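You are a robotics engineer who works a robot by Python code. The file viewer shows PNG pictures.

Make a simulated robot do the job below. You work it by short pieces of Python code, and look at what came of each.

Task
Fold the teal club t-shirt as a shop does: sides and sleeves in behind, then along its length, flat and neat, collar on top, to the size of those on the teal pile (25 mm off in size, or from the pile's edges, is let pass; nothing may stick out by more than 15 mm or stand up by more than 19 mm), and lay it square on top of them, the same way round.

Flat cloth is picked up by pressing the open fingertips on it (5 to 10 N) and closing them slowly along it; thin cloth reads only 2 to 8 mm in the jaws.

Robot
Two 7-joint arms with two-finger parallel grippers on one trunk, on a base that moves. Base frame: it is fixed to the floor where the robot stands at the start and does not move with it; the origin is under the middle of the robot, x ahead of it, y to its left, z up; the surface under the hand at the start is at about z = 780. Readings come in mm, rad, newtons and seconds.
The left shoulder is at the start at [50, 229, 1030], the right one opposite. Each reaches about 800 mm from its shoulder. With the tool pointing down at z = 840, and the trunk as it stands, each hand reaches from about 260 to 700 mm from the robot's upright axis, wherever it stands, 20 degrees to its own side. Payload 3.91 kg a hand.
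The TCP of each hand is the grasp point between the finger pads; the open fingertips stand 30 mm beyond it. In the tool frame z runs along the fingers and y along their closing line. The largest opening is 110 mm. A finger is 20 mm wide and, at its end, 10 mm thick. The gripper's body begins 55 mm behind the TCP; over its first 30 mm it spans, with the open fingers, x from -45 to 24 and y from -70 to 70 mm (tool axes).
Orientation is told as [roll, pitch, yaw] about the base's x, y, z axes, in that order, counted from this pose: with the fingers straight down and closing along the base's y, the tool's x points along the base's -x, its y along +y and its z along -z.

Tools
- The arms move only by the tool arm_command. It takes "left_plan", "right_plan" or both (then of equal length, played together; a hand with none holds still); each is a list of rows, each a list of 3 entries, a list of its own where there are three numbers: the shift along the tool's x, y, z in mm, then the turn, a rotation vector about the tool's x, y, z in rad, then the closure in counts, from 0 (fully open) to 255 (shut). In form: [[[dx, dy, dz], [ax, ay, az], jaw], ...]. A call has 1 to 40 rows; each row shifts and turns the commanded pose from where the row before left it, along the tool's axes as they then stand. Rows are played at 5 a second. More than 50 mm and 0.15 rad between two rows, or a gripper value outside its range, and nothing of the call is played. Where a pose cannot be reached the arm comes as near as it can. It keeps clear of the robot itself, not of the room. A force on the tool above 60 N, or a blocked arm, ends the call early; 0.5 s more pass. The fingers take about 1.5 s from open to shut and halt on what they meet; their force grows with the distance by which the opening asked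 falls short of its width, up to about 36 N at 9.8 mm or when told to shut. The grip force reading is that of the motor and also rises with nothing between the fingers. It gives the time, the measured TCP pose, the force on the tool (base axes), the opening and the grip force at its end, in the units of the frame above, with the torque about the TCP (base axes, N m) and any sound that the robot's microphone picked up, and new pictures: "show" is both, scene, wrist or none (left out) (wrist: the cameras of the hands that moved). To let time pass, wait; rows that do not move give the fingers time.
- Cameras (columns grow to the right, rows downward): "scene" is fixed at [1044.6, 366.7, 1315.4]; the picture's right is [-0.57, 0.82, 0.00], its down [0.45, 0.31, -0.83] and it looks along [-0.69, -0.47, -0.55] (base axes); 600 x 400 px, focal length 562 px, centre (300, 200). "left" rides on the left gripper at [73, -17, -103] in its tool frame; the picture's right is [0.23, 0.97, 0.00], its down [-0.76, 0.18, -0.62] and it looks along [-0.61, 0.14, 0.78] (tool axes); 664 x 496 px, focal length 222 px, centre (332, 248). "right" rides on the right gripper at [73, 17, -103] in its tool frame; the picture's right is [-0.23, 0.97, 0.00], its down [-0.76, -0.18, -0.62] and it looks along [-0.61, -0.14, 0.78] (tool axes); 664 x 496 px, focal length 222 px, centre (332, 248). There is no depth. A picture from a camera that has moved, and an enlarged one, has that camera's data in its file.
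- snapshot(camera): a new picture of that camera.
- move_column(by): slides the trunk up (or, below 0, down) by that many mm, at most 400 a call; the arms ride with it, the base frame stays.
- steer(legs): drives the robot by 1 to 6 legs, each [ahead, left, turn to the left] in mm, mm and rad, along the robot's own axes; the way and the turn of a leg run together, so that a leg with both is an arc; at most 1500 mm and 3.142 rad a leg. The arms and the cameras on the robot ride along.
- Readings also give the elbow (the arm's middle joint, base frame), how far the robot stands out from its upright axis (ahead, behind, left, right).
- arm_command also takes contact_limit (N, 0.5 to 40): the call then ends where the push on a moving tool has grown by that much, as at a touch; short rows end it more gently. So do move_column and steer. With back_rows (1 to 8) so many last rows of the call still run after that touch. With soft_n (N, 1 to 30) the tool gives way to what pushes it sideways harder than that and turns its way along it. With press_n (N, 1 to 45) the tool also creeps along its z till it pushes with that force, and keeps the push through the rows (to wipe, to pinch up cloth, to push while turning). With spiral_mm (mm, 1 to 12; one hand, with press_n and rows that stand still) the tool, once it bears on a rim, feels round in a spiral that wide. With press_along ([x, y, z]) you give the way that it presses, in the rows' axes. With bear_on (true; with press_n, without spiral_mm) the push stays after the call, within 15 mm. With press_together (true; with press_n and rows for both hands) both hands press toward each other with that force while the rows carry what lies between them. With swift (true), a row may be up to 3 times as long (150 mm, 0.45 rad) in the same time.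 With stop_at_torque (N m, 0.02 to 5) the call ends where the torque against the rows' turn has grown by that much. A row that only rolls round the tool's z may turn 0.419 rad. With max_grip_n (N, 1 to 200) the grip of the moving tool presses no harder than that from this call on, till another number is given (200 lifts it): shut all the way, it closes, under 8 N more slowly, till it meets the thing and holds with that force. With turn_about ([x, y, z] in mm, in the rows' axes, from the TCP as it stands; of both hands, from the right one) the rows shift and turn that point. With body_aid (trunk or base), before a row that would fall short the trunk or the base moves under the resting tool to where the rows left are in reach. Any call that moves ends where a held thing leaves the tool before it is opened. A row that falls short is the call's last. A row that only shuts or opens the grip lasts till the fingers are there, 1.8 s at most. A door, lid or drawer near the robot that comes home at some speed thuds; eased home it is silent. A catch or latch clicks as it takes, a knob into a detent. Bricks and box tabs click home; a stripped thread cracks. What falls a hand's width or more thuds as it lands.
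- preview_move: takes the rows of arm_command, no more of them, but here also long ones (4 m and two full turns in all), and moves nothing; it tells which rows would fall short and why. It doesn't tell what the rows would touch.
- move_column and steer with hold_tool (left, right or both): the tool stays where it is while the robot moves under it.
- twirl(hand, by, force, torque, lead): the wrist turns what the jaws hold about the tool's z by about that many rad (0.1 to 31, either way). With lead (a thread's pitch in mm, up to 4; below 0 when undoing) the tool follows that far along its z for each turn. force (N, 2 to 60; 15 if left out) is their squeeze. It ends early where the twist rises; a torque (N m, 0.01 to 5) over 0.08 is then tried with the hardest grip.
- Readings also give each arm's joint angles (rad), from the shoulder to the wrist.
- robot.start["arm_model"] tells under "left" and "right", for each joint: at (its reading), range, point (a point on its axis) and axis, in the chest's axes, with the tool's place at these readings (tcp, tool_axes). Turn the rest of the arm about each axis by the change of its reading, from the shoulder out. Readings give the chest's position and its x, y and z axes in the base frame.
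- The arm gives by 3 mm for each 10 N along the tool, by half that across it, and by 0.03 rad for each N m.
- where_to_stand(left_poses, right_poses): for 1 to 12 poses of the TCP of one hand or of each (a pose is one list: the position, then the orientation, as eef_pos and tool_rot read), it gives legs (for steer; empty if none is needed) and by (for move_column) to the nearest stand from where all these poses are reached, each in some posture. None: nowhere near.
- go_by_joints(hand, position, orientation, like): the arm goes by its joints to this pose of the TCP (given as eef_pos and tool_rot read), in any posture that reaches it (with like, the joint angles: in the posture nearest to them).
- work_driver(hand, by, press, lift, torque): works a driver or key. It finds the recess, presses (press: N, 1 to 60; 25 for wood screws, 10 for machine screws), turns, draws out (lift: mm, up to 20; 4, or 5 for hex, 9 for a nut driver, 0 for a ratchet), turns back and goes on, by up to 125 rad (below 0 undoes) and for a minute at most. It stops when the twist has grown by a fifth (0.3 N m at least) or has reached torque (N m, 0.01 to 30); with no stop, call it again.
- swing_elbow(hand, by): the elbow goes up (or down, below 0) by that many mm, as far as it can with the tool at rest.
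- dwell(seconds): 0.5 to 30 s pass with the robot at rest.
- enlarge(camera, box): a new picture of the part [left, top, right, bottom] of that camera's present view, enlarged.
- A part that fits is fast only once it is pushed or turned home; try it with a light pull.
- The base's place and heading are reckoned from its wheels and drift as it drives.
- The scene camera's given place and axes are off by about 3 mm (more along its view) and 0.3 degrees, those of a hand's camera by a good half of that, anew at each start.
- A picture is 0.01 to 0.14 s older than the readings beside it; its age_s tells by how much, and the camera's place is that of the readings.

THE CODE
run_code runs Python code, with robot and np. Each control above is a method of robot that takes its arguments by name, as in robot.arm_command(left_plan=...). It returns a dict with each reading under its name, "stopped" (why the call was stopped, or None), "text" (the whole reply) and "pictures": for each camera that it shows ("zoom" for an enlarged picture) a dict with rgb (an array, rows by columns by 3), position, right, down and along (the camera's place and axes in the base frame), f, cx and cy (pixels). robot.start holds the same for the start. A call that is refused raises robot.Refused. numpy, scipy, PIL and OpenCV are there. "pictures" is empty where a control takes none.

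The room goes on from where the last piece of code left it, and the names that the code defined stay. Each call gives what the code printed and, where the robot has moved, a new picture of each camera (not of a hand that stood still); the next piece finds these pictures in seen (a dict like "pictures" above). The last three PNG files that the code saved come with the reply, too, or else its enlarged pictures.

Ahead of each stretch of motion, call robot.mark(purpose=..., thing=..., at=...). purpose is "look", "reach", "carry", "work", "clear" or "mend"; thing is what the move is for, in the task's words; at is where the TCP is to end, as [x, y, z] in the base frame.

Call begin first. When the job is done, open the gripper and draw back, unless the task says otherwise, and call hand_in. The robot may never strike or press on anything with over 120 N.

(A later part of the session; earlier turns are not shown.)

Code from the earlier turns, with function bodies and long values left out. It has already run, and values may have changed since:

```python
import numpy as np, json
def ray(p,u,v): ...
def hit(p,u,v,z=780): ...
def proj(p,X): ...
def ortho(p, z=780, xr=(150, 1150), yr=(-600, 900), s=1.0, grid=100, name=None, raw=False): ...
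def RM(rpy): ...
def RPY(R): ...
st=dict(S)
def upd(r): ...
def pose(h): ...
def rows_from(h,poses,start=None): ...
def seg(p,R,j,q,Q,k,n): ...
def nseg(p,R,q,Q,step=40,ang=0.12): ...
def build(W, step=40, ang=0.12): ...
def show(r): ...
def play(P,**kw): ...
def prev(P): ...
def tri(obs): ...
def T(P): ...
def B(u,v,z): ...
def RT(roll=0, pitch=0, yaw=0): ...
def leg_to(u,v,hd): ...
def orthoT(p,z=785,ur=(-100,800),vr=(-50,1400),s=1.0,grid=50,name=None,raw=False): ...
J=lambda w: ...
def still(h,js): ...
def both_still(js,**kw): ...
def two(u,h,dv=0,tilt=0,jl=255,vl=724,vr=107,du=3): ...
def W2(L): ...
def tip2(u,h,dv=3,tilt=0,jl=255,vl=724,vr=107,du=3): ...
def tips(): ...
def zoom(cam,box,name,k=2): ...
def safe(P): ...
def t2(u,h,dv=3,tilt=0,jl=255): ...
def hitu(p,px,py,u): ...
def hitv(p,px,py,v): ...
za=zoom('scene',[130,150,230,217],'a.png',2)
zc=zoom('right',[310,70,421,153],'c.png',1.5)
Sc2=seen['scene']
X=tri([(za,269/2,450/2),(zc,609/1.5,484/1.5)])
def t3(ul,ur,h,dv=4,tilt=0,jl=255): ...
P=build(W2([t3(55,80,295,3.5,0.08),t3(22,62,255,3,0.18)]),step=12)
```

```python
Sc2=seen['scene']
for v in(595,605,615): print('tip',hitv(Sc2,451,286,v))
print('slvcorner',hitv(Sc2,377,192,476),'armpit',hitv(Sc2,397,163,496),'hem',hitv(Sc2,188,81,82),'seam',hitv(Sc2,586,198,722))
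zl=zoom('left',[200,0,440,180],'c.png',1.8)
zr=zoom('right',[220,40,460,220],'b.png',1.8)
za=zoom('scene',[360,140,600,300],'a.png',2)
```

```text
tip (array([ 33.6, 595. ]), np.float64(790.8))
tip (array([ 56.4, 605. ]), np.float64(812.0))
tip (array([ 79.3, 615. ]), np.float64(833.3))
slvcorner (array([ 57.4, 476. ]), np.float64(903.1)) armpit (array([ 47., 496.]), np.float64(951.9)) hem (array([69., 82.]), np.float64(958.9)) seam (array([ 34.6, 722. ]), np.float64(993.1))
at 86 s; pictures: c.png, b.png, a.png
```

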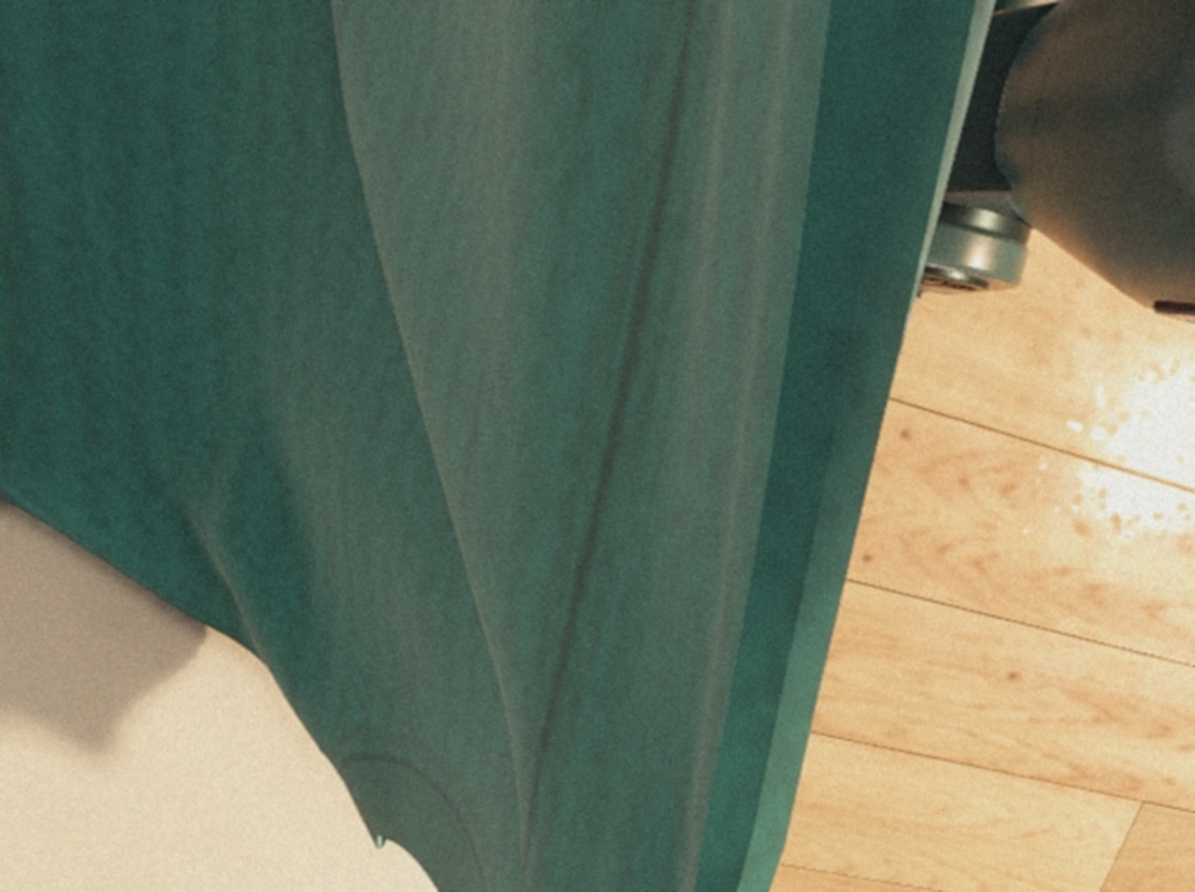

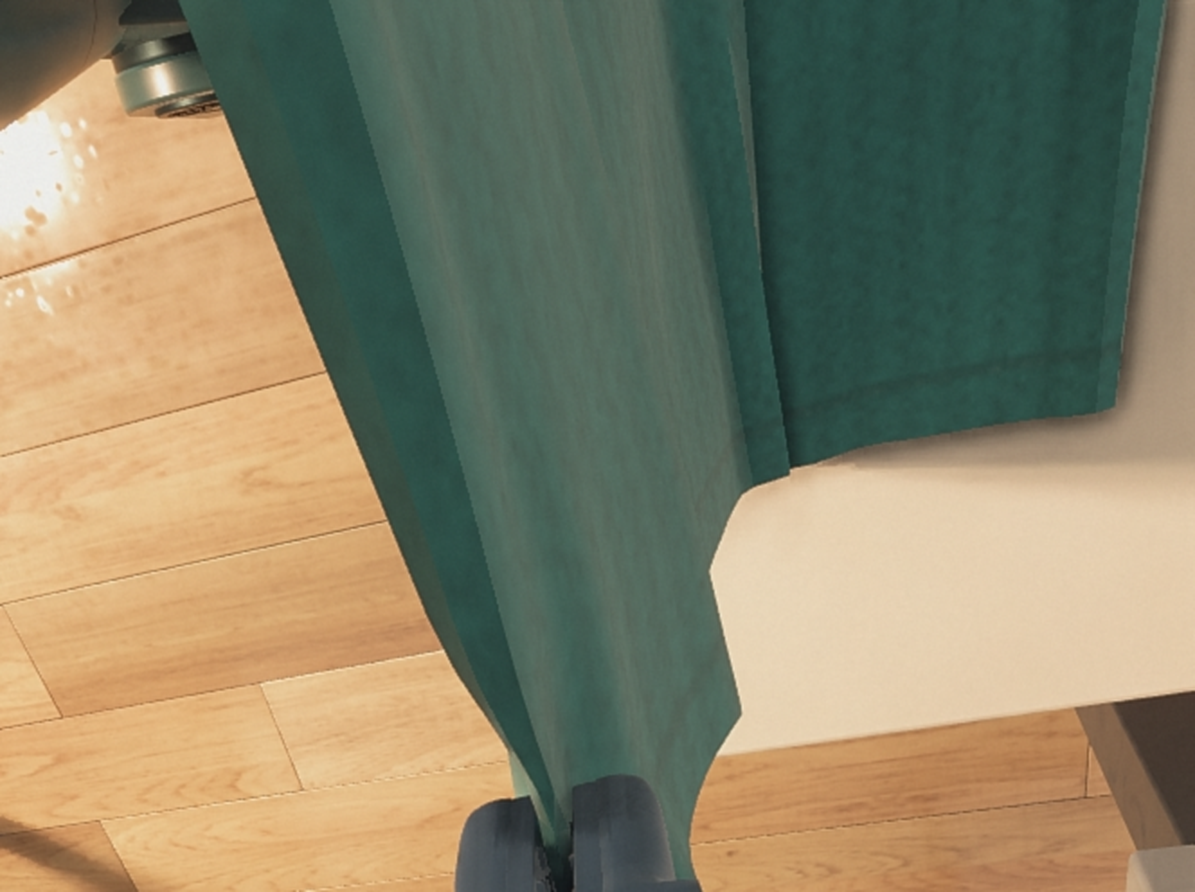

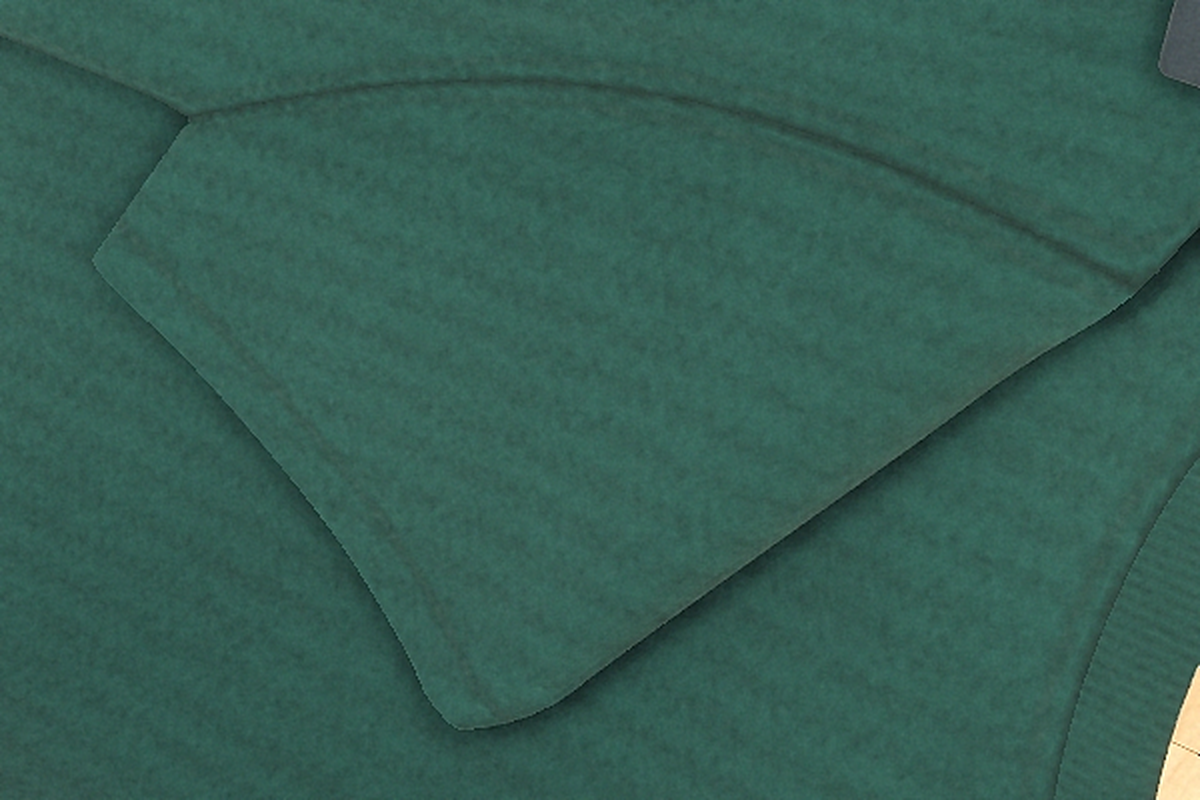

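```python
UL,UR=103,85
def td(d,h,tilt=0,jl=255,dv=3.5): return t3(UL+d,UR+d,h,dv,tilt,jl)
P=build(W2([td(-10,244,0.1),td(45,235,0.05),td(95,204),td(160,110)]),step=13)
print(len(P['left']))
if safe(P):
    robot.mark(purpose="work",thing="teal club t-shirt, lay far sleeve under",at=P['left'][-1][0].tolist())
    r=play(P,show='both'); tips()
    zoom('scene',[0,0,600,400],'a.png',2)
```

```text
25
every row is in reach
stopped None t 91.3
left [695.1, 303.3, 921.6] [0.002, -0.003, 1.416] F [0.0, -0.5, -0.5] w 3.2 gf 35.6 elb [497.0, 465.0, 1268.0]
right [580.9, -310.1, 917.7] [-0.002, -0.003, -1.719] F [0.1, 0.8, -0.2] w 3.2 gf 35.4 elb [348.9, -419.1, 1263.1]
left tip [262.2 726.1] 891.6
right tip [242.6 102.3] 887.7
at 92 s; pictures: scene, right, left, a.png
```

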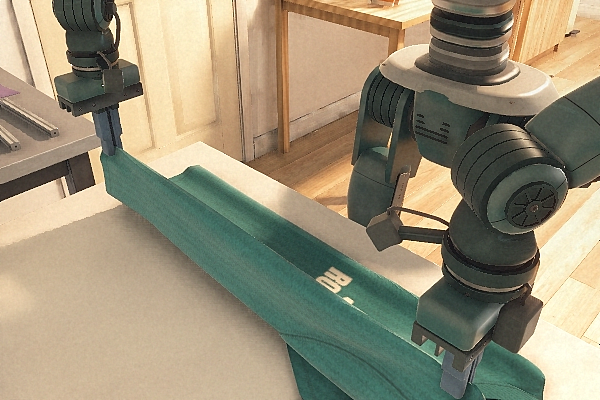

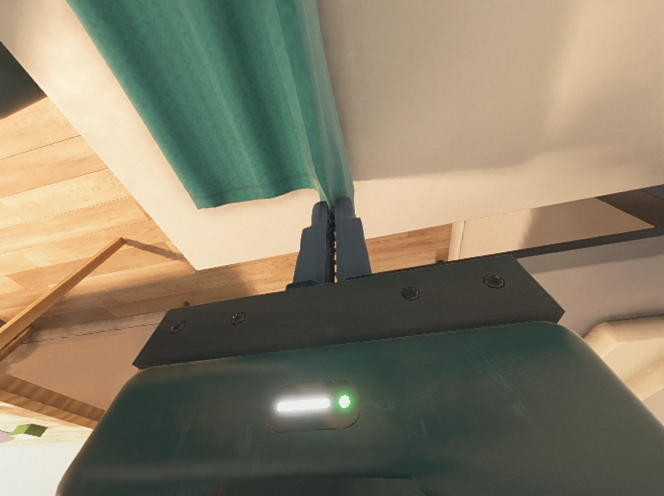

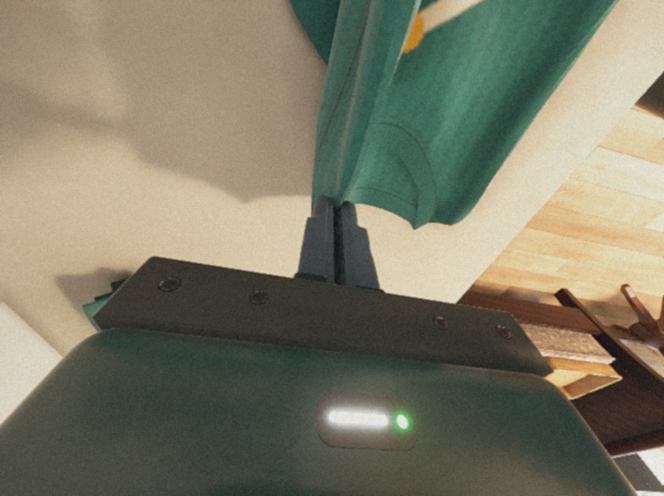

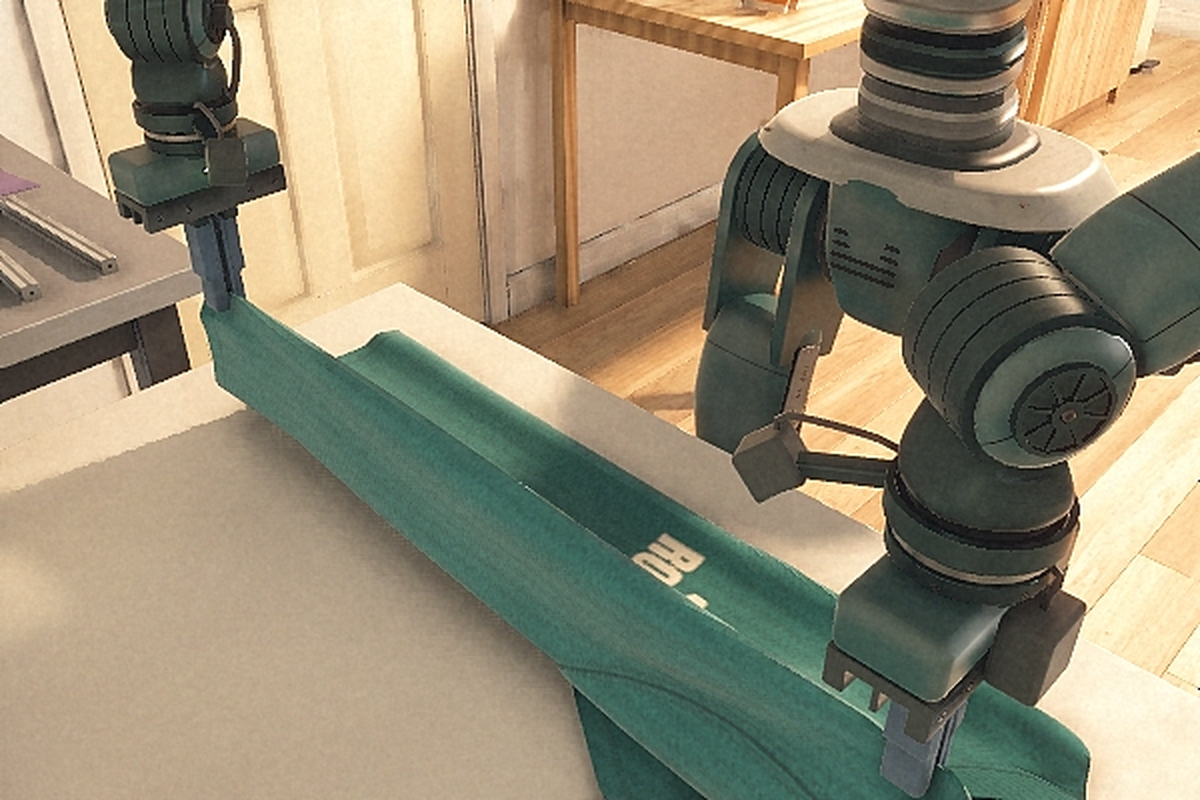

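```python
Sc2=seen['scene']
print(hitv(Sc2,108,192,82),hitu(Sc2,200,264,252),hitv(Sc2,280,332,494))
print('near fold',T(hit(seen['right'],198,208,788)),T(hit(seen['right'],62,2,788)),T(hit(seen['left'],470,212,792)),T(hit(seen['left'],612,5,792)))
robot.mark(purpose="work",thing="teal club t-shirt, lay far side under",at=st['left_eef_pos'])
r=upd(robot.move_column(by=-220,hold_tool='both')); show(r); tips()
```

```text
(array([250.1,  82. ]), np.float64(819.9)) (array([252. , 322.9]), np.float64(806.8)) (array([264.6, 494. ]), np.float64(805.7))
near fold [77.9 86.4] [ 80.9 254.3] [ 89.2 745.3] [ 91.4 573.2]
stopped None t 95.6
left [695.3, 303.7, 922.4] [0.004, 0.004, 1.417] F [-0.1, -1.1, -0.3] w 3.2 gf 36.0 elb [462.9, 492.1, 1136.0]
right [581.1, -309.9, 918.7] [-0.004, -0.002, -1.721] F [0.5, 1.0, -0.5] w 3.2 gf 35.8 elb [309.0, -434.0, 1127.0]
left tip [262.3 726.3] 892.4
right tip [242.7 102.6] 888.7
at 96 s; pictures: scene
```

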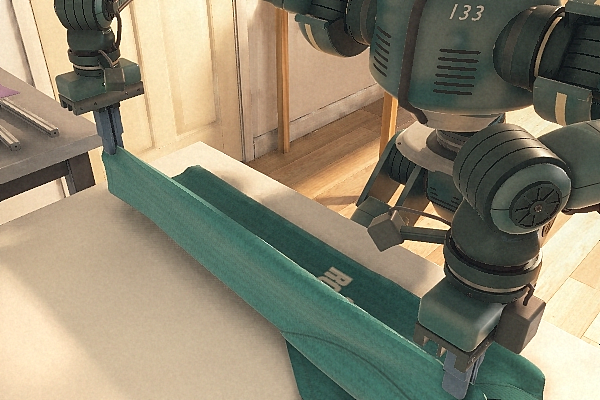

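```python
P=build(W2([td(164,93,0.3,dv=5),td(208,72,0.33,dv=5),td(238,38,0.25,dv=5)]),step=10,ang=0.08)
print(len(P['left']))
if safe(P):
    r=play(P,show='both'); tips()
    zoom('scene',[0,100,450,400],'a.png',2)
    zoom('right',[100,0,460,270],'b.png',1.6)
```

```text
14
every row is in reach
stopped None t 98.9
left [780.8, 293.2, 848.8] [0.248, -0.009, 1.413] F [-0.2, -0.9, -0.2] w 3.2 gf 35.5 elb [541.0, 366.0, 1078.0]
right [664.8, -324.8, 843.9] [-0.246, -0.002, -1.726] F [-0.3, 1.2, 0.2] w 3.2 gf 36.3 elb [416.0, -355.9, 1083.1]
left tip [341.1 729.4] 819.7
right tip [320.5 100.6] 814.8
at 99 s; pictures: scene, right, left, a.png, b.png
```

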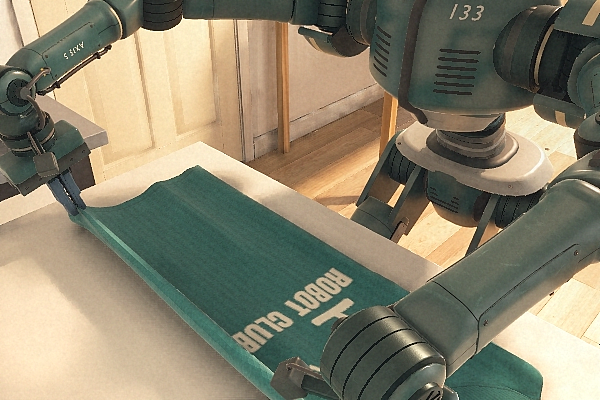

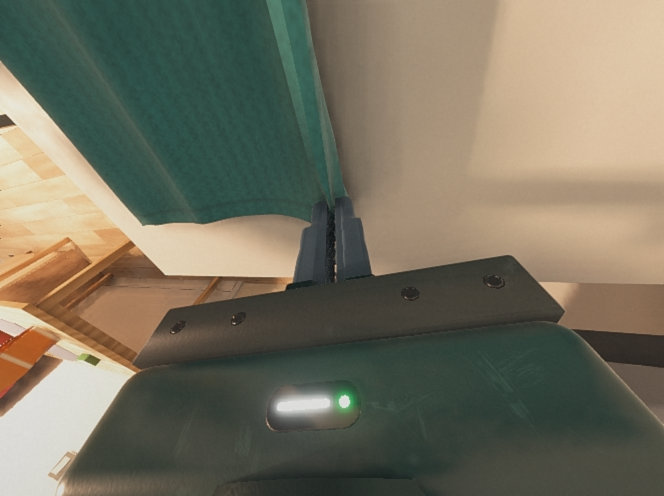

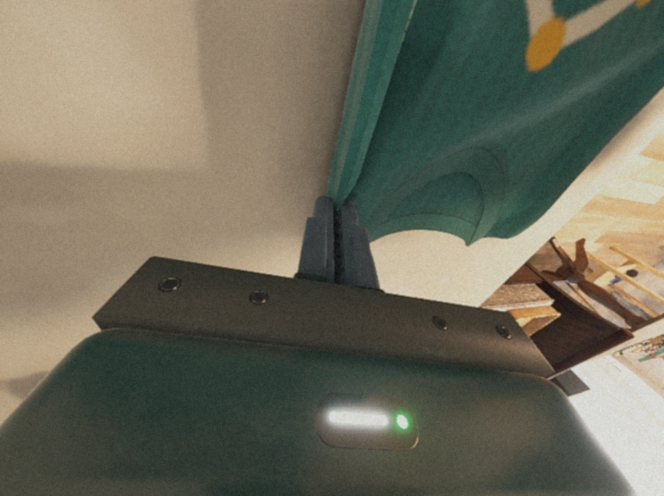

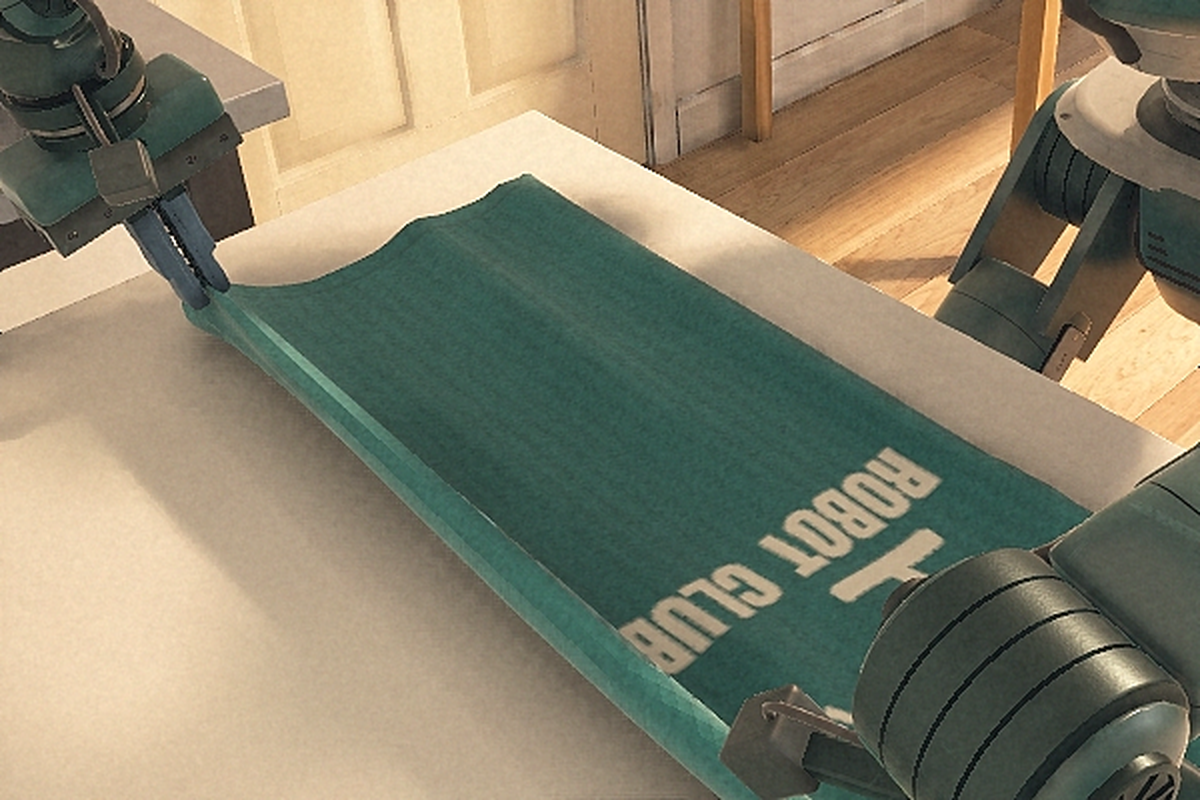

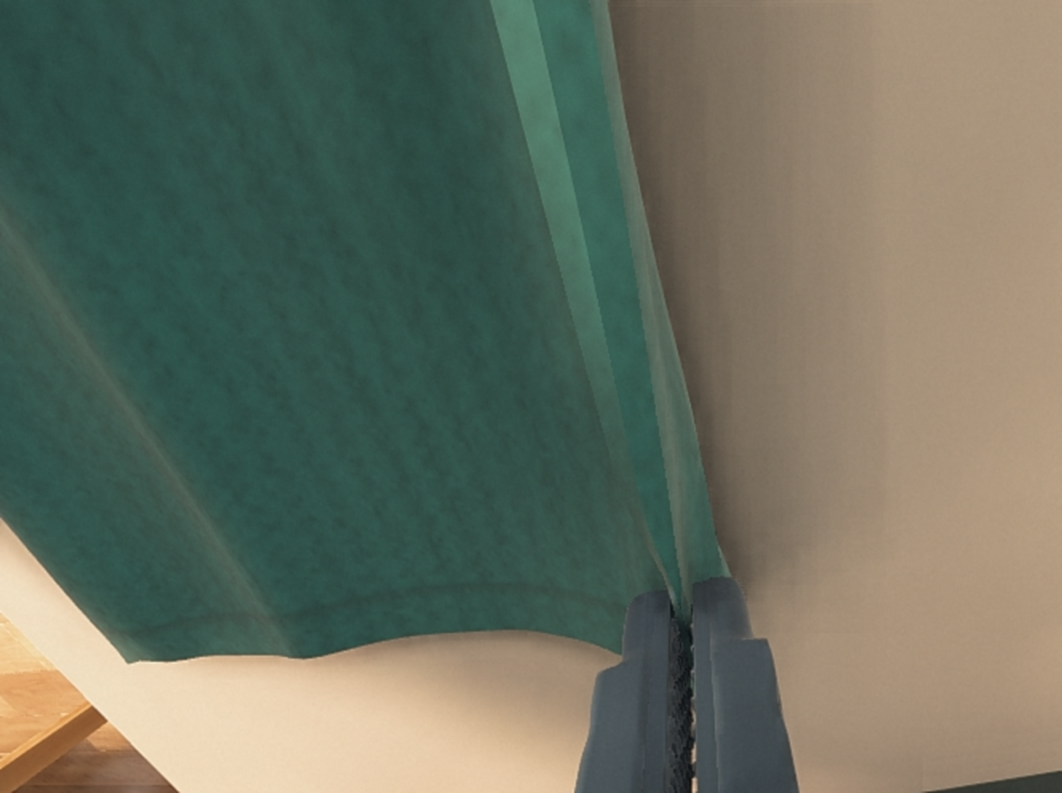

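```python
zs=robot.enlarge(camera='scene',box=[0,0,600,400])['pictures']['zoom']
orthoT(zs,z=795,ur=(0,450),vr=(0,850),s=1.5,name='oS.png')
orthoT(seen['right'],z=787,ur=(0,420),vr=(0,280),s=2,name='oR.png')
orthoT(seen['left'],z=793,ur=(0,420),vr=(550,850),s=2,name='oL.png')
```

```text
at 99 s; pictures: oS.png, oR.png, oL.png
```

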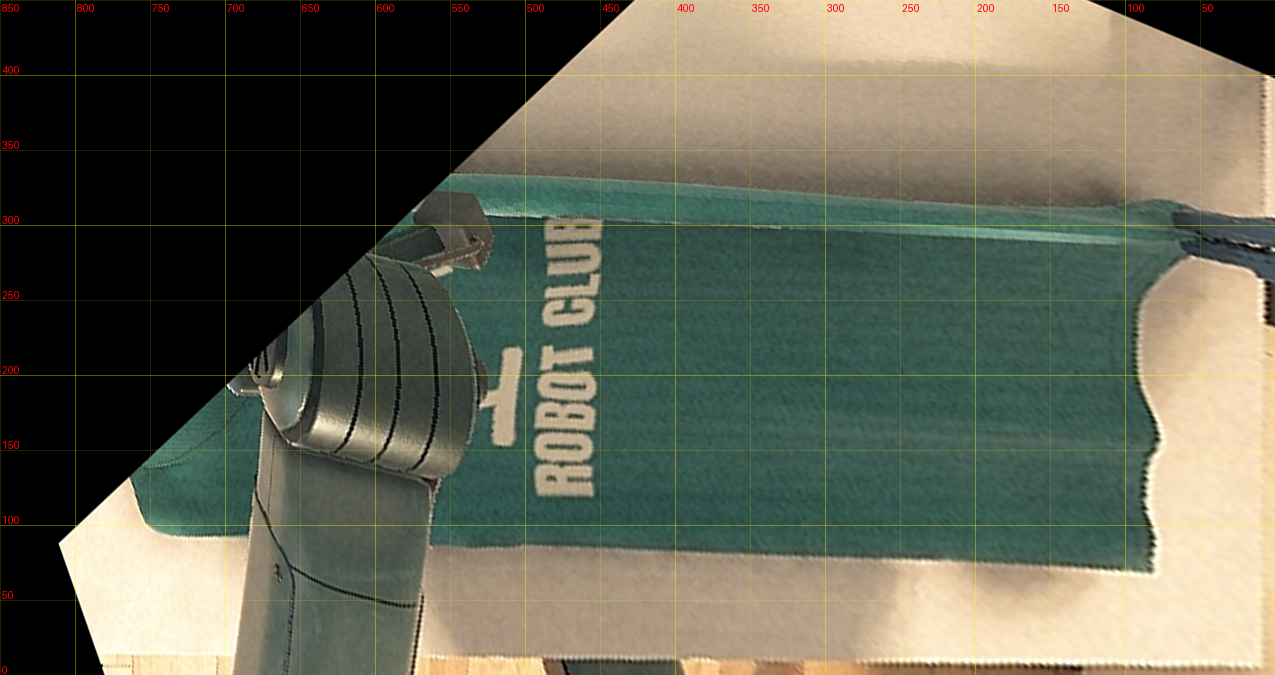

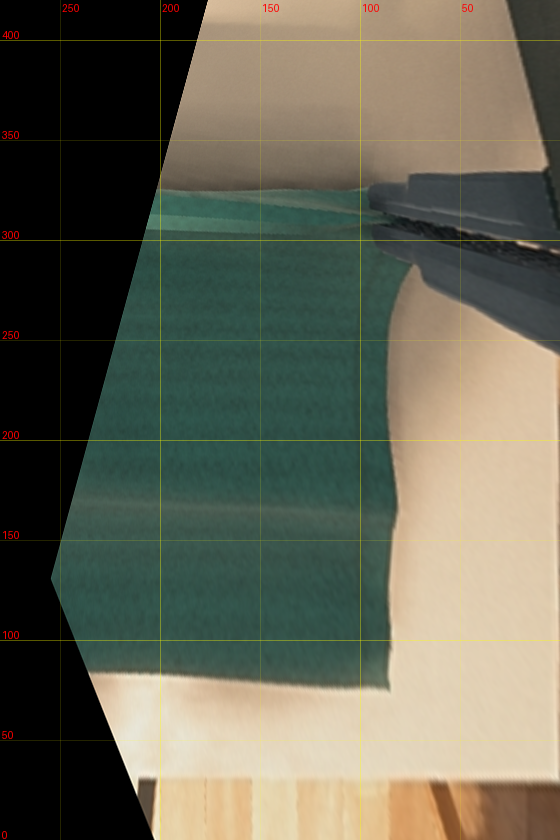

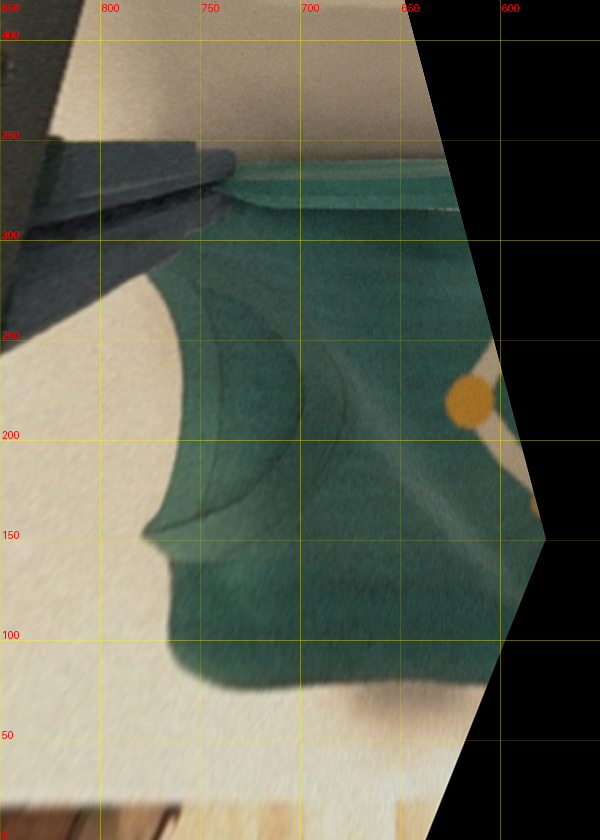

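```python
P=build(W2([td(250,22,0.22,dv=4.5),td(256,10,0.2,dv=4)]),step=10,ang=0.08)
if safe(P):
    r=play(P); tips()
    P=build(W2([td(263,11,0.17,J(20),4),td(272,13,0.13,J(40),4),td(278,24,0.08,J(50),4),td(276,70,0.0,J(50),4)]),step=12)
    if safe(P):
        robot.mark(purpose="clear",thing="teal club t-shirt",at=P['left'][-1][0].tolist())
        r=play(P,show='both')
        zs=zoom('scene',[0,100,450,400],'a.png',2)
        orthoT(r['pictures']['right'],z=787,ur=(0,420),vr=(0,280),s=2,name='oR.png')
        orthoT(r['pictures']['left'],z=793,ur=(0,420),vr=(550,850),s=2,name='oL.png')
```

```text
every row is in reach
stopped None t 100.5
left [796.8, 290.1, 821.0] [0.201, 0.003, 1.424] F [-0.6, -0.7, 1.4] w 3.2 gf 36.0 elb [545.9, 349.9, 1057.8]
right [682.1, -326.3, 818.1] [-0.204, 0.0, -1.721] F [-0.2, 1.1, 0.4] w 3.2 gf 36.1 elb [426.8, -343.0, 1066.1]
left tip [358.8 728.3] 791.6
right tip [339.1 101.7] 788.7
every row is in reach
stopped None t 102.6
left [811.3, 287.5, 882.1] [0.004, 0.002, 1.417] F [0.2, 0.0, -0.3] w 50.2 gf 0.0 elb [531.0, 389.0, 1105.0]
right [695.2, -328.2, 878.3] [0.007, -0.002, -1.721] F [0.1, 0.1, -0.2] w 50.2 gf 0.2 elb [398.8, -371.0, 1106.0]
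at 103 s; pictures: scene, right, left, a.png, oR.png, oL.png
```

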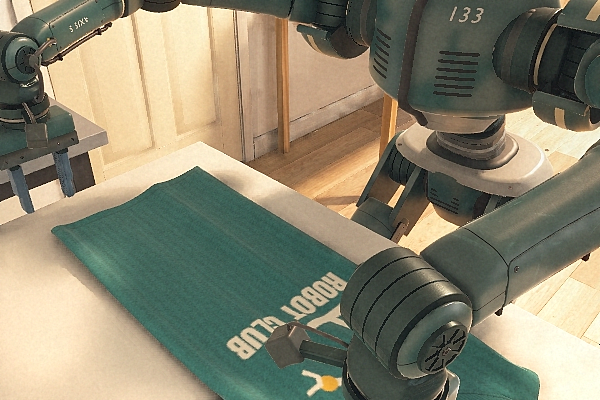

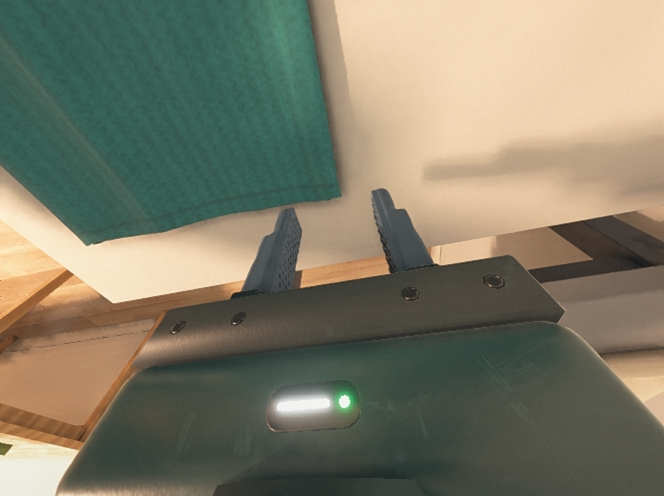

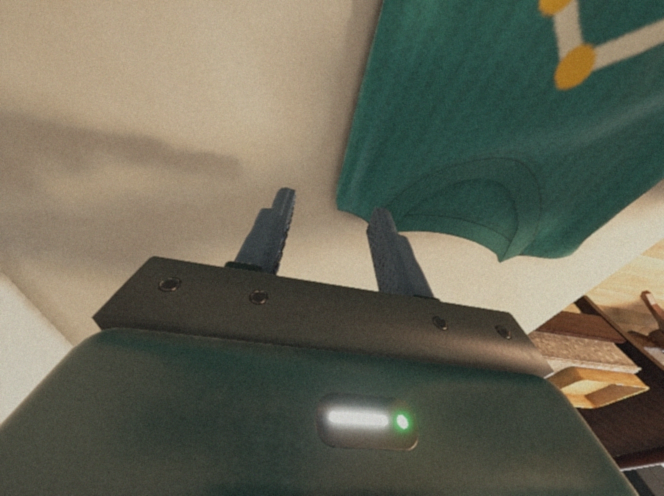

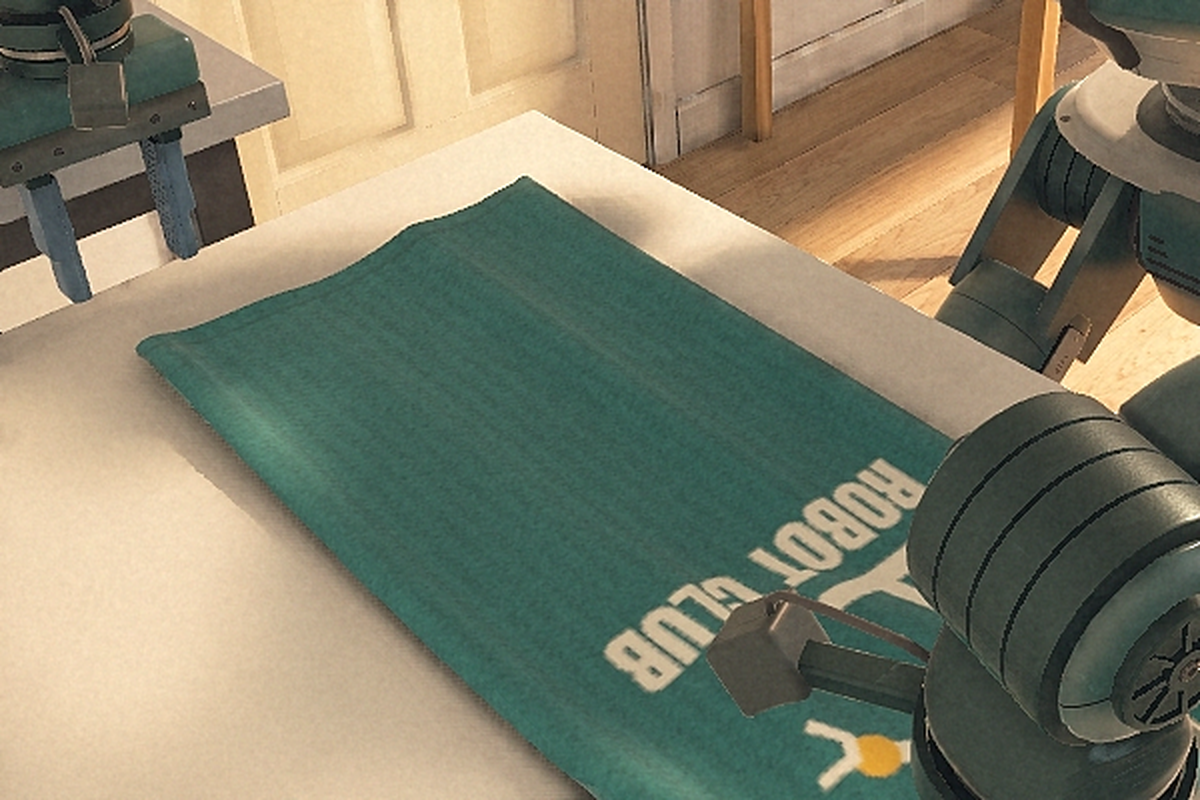

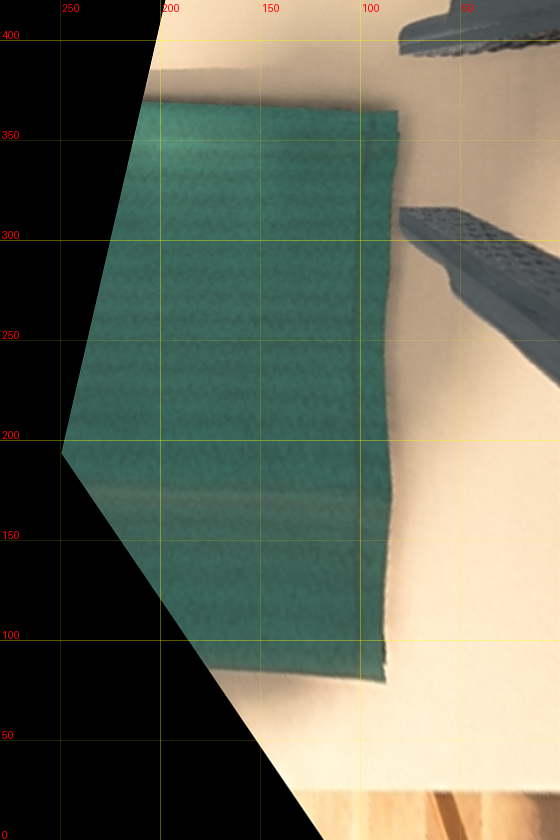

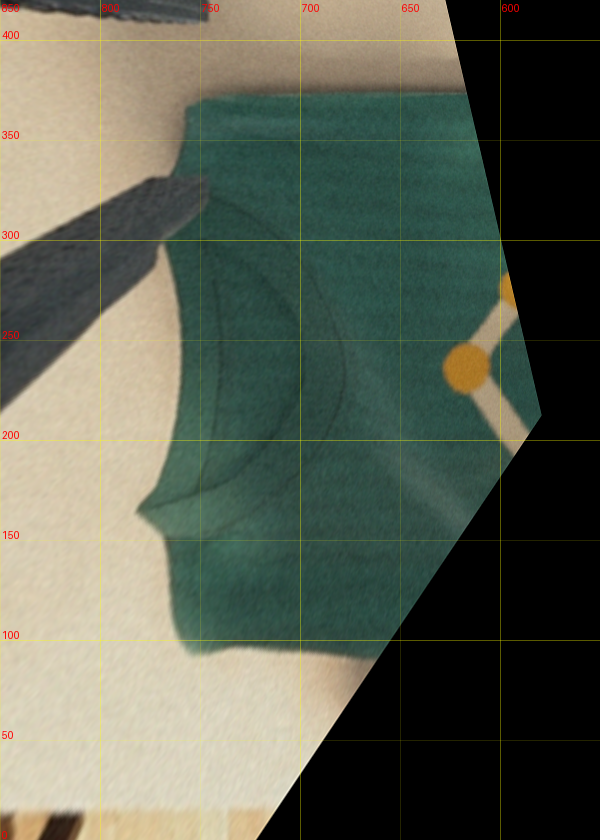

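```python
orthoT(zs,z=795,ur=(0,450),vr=(0,850),s=1.5,name='oS.png')
W={'left':[(B(200,560,890),RT(yaw=np.pi*0.78),J(56)),(B(113,420,870),RT(yaw=np.pi-0.022),J(56))],'right':[(B(355,270,886),RT(yaw=-np.pi*0.22),J(56)),(B(348,414,866),RT(yaw=-0.022),J(56))]}
P=build(W); print(len(P['left'])); safe(P)
def cam(h,pos,rpy):
    R=RM(rpy); s=1 if h=='right' else -1
    return dict(position=np.array(pos)+R@[73,17*s,-103],right=R@[-0.23*s,0.973,0],down=R@[-0.762,-0.179*s,-0.622],along=R@[-0.606,-0.141*s,0.783],f=222.2,cx=332,cy=248)
c=cam('right',[407.7,-282.4,868.1],[0.051,0.004,-1.726]); 
for v in(255,280): print('knee R',hitv(c,186,48,v),'wheel',hitv(c,204,78,v))
c=cam('left',[499.3,334.0,872.7],[-0.05,-0.002,1.419])
for v in(550,575): print('knee L',hitv(c,480,38,v),'wheel',hitv(c,458,78,v))
c=cam('left',[650.2,311.8,1351.4],[0.004,-0.002,1.422]); print('hi wheel',T(hit(c,434,78,40)),T(hit(c,470,85,40)),'knee',hitv(c,470,70,550),'bed',[T(hit(c,420,240,z)) for z in(0,150,300)])
```

```text
14
every row is in reach
knee R (array([-103.3,  255. ]), np.float64(516.5)) wheel (array([-261.3,  255. ]), np.float64(95.7))
knee R (array([-161.,  280.]), np.float64(372.3)) wheel (array([-369.,  280.]), np.float64(-181.6))
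knee L (array([-138.8,  550. ]), np.float64(429.8)) wheel (array([-407.4,  550. ]), np.float64(-286.2))
knee L (array([-86.8, 575. ]), np.float64(562.0)) wheel (array([-290.5,  575. ]), np.float64(19.0))
hi wheel [-278.   562.4] [-472.9  545. ] knee (array([-196.5,  550. ]), np.float64(545.5)) bed [array([-717.3, 1537.2]), array([-619.1, 1446.2]), array([-520.9, 1355.1])]
at 103 s; pictures: scene, oS.png
```

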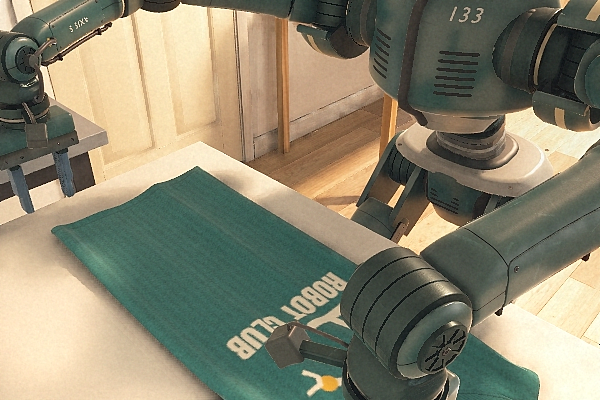

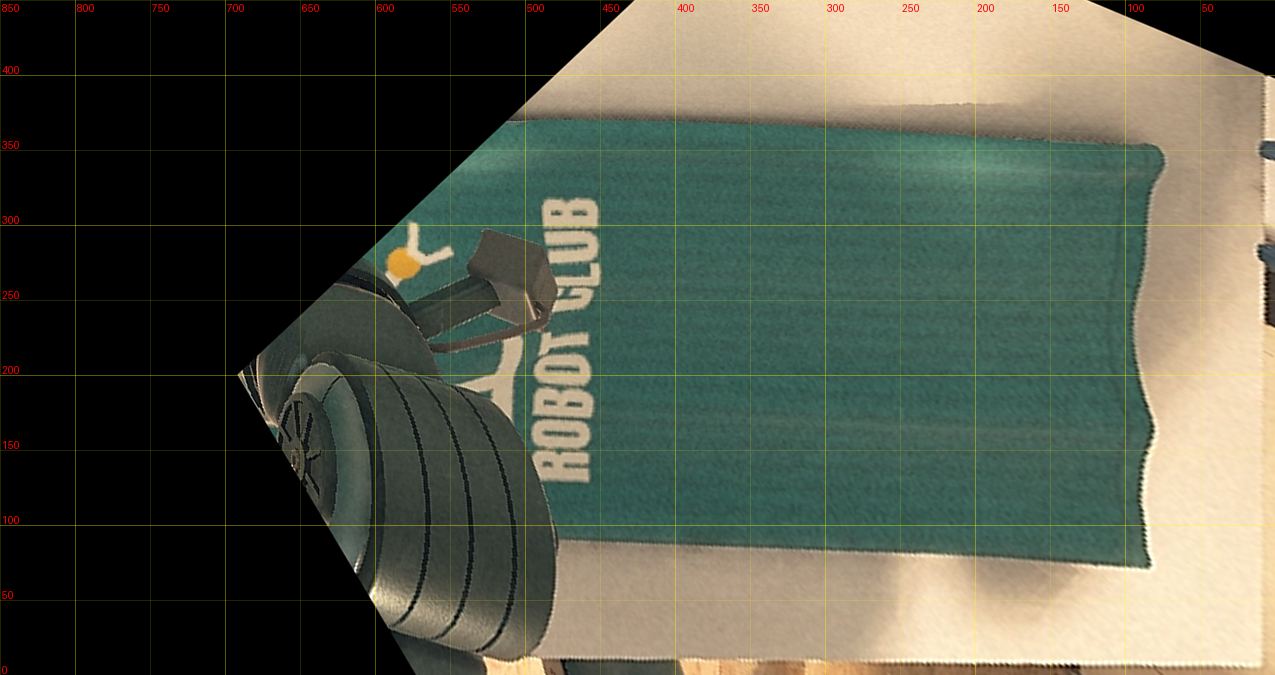

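```python
robot.mark(purpose="reach",thing="teal club t-shirt, half-fold line",at=B(113,420,816).tolist())
r=play(P,show='both')
orthoT(r['pictures']['left'],z=790,ur=(30,420),vr=(150,750),s=1.8,name='oL.png')
orthoT(r['pictures']['right'],z=786,ur=(30,420),vr=(150,750),s=1.8,name='oR.png')
```

```text
stopped None t 105.9
left [501.2, 23.8, 869.6] [0.0, 0.002, 2.969] F [0.2, 0.0, -0.3] w 56.2 gf 0.1 elb [515.0, 289.2, 1200.9]
right [733.0, -17.9, 866.0] [0.006, 0.005, -0.175] F [0.1, -0.6, 0.2] w 56.2 gf 0.1 elb [482.2, -180.9, 1081.8]
at 106 s; pictures: scene, right, left, oL.png, oR.png
```

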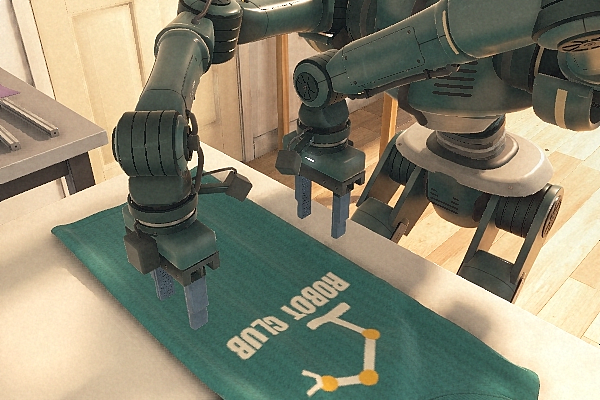

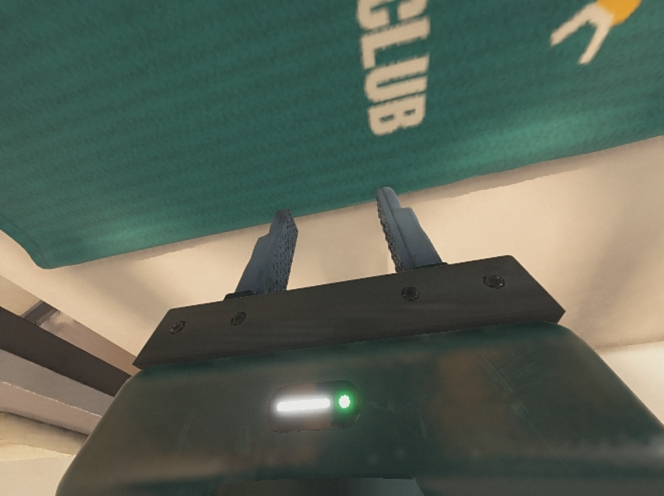

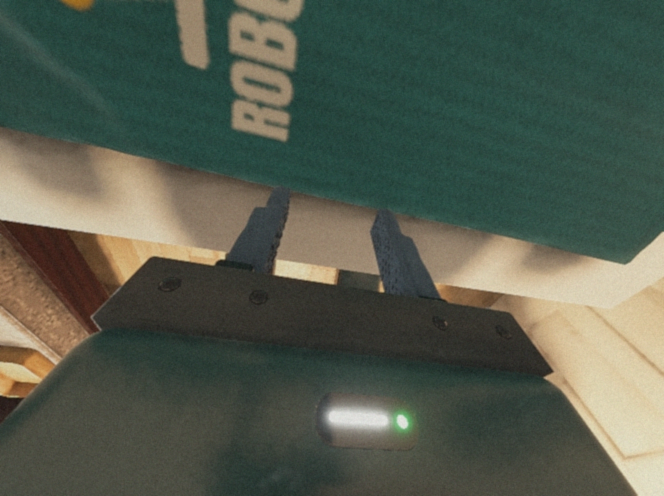

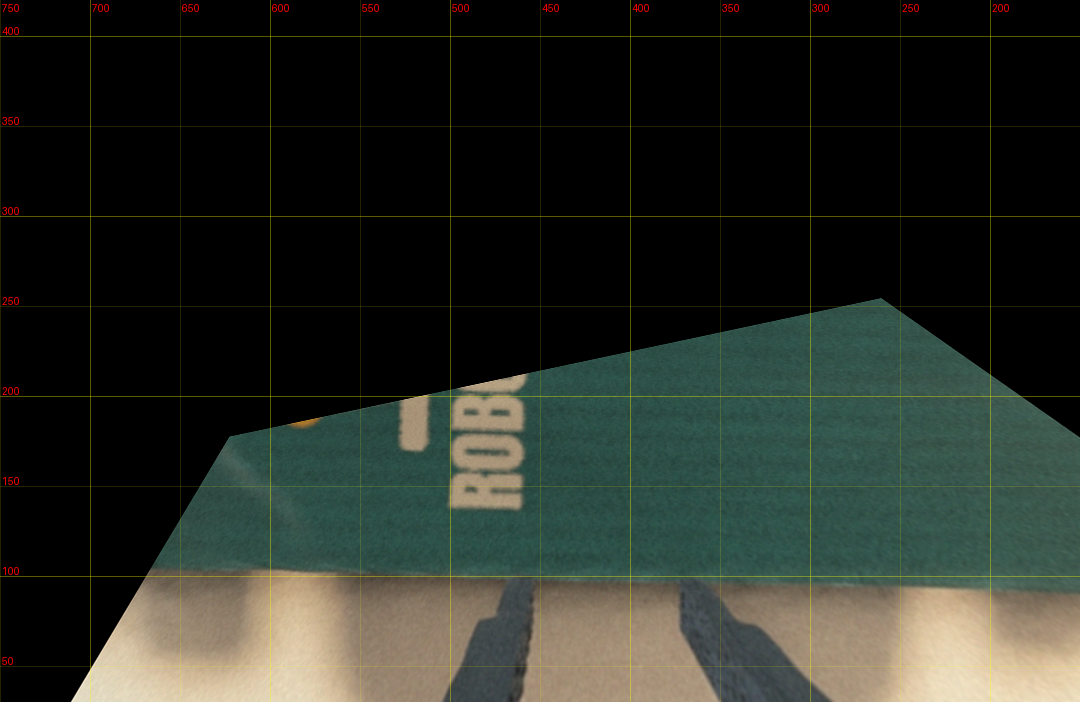

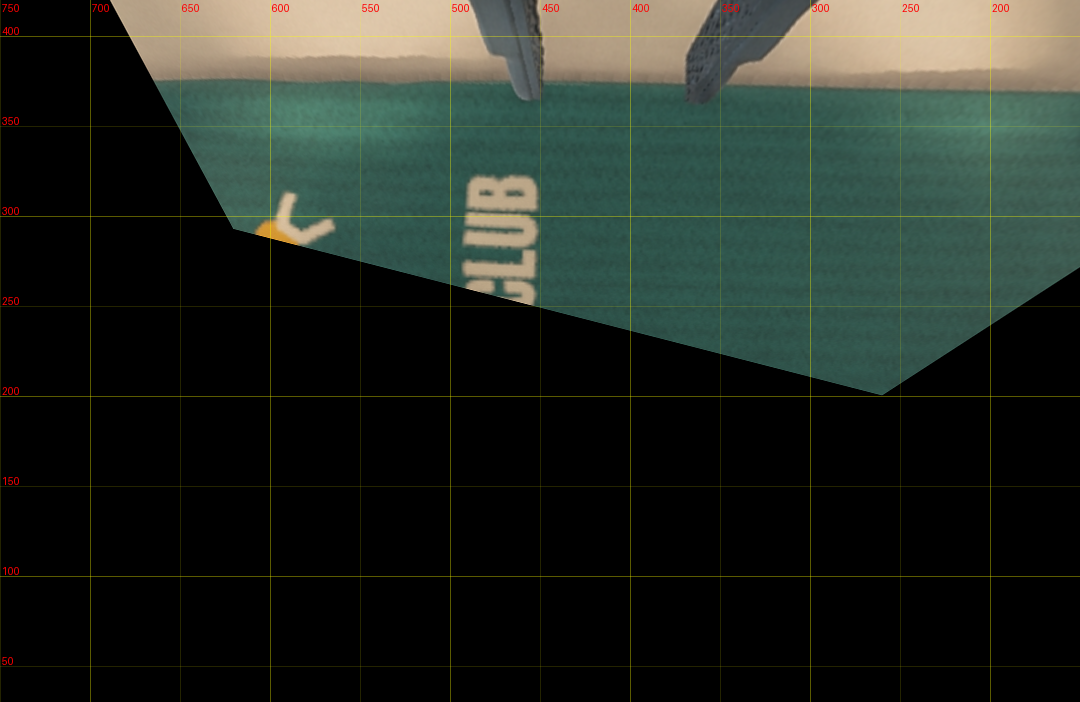

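```python
RLh,RRh=RT(yaw=np.pi-0.022),RT(yaw=-0.022)
W={'left':[(B(123,426,824),RLh,J(56))],'right':[(B(350,417,820),RRh,J(56))]}
P=build(W,step=22)
if safe(P):
    r=play(P)
    r=both_still([J(56)]*6,press_n=8)
    if min(st['left_wrist_force'][2],st['right_wrist_force'][2])<5: r=both_still([J(56)]*3,press_n=8)
    if min(st['left_wrist_force'][2],st['right_wrist_force'][2])>5:
        robot.mark(purpose="work",thing="teal club t-shirt, pinch half-fold line",at=st['left_eef_pos'])
        r=both_still([J(w) for w in(50,44,38,32,26,20,0)],press_n=8,show='both')
        zoom('scene',[120,150,420,350],'a.png',2)
```

```text
every row is in reach
stopped None t 106.9
left [511.4, 27.6, 823.1] [0.002, 0.002, 2.967] F [0.2, 0.1, 0.1] w 56.2 gf 0.0 elb [526.9, 279.9, 1175.9]
right [735.0, -15.9, 820.7] [-0.002, -0.002, -0.174] F [0.1, 0.3, 0.2] w 56.2 gf 0.0 elb [483.9, -174.1, 1057.9]
stopped None t 108.4
left [511.0, 27.7, 815.1] [-0.002, 0.005, 2.967] F [-0.1, 0.4, 7.1] w 56.2 gf 0.0 elb [529.1, 276.9, 1172.0]
right [735.1, -15.8, 809.5] [-0.002, -0.005, -0.175] F [-0.9, -0.4, 7.8] w 56.2 gf 0.0 elb [483.9, -171.9, 1051.0]
stopped None t 112.0
left [511.1, 27.4, 815.3] [0.003, 0.009, 2.964] F [1.0, -0.3, 9.4] w 7.8 gf 24.7 elb [528.9, 278.0, 1171.1]
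right [735.8, -16.5, 810.3] [-0.007, -0.005, -0.183] F [0.4, -1.1, 6.9] w 7.2 gf 22.3 elb [484.0, -171.1, 1050.9]
at 112 s; pictures: scene, right, left, a.png
```

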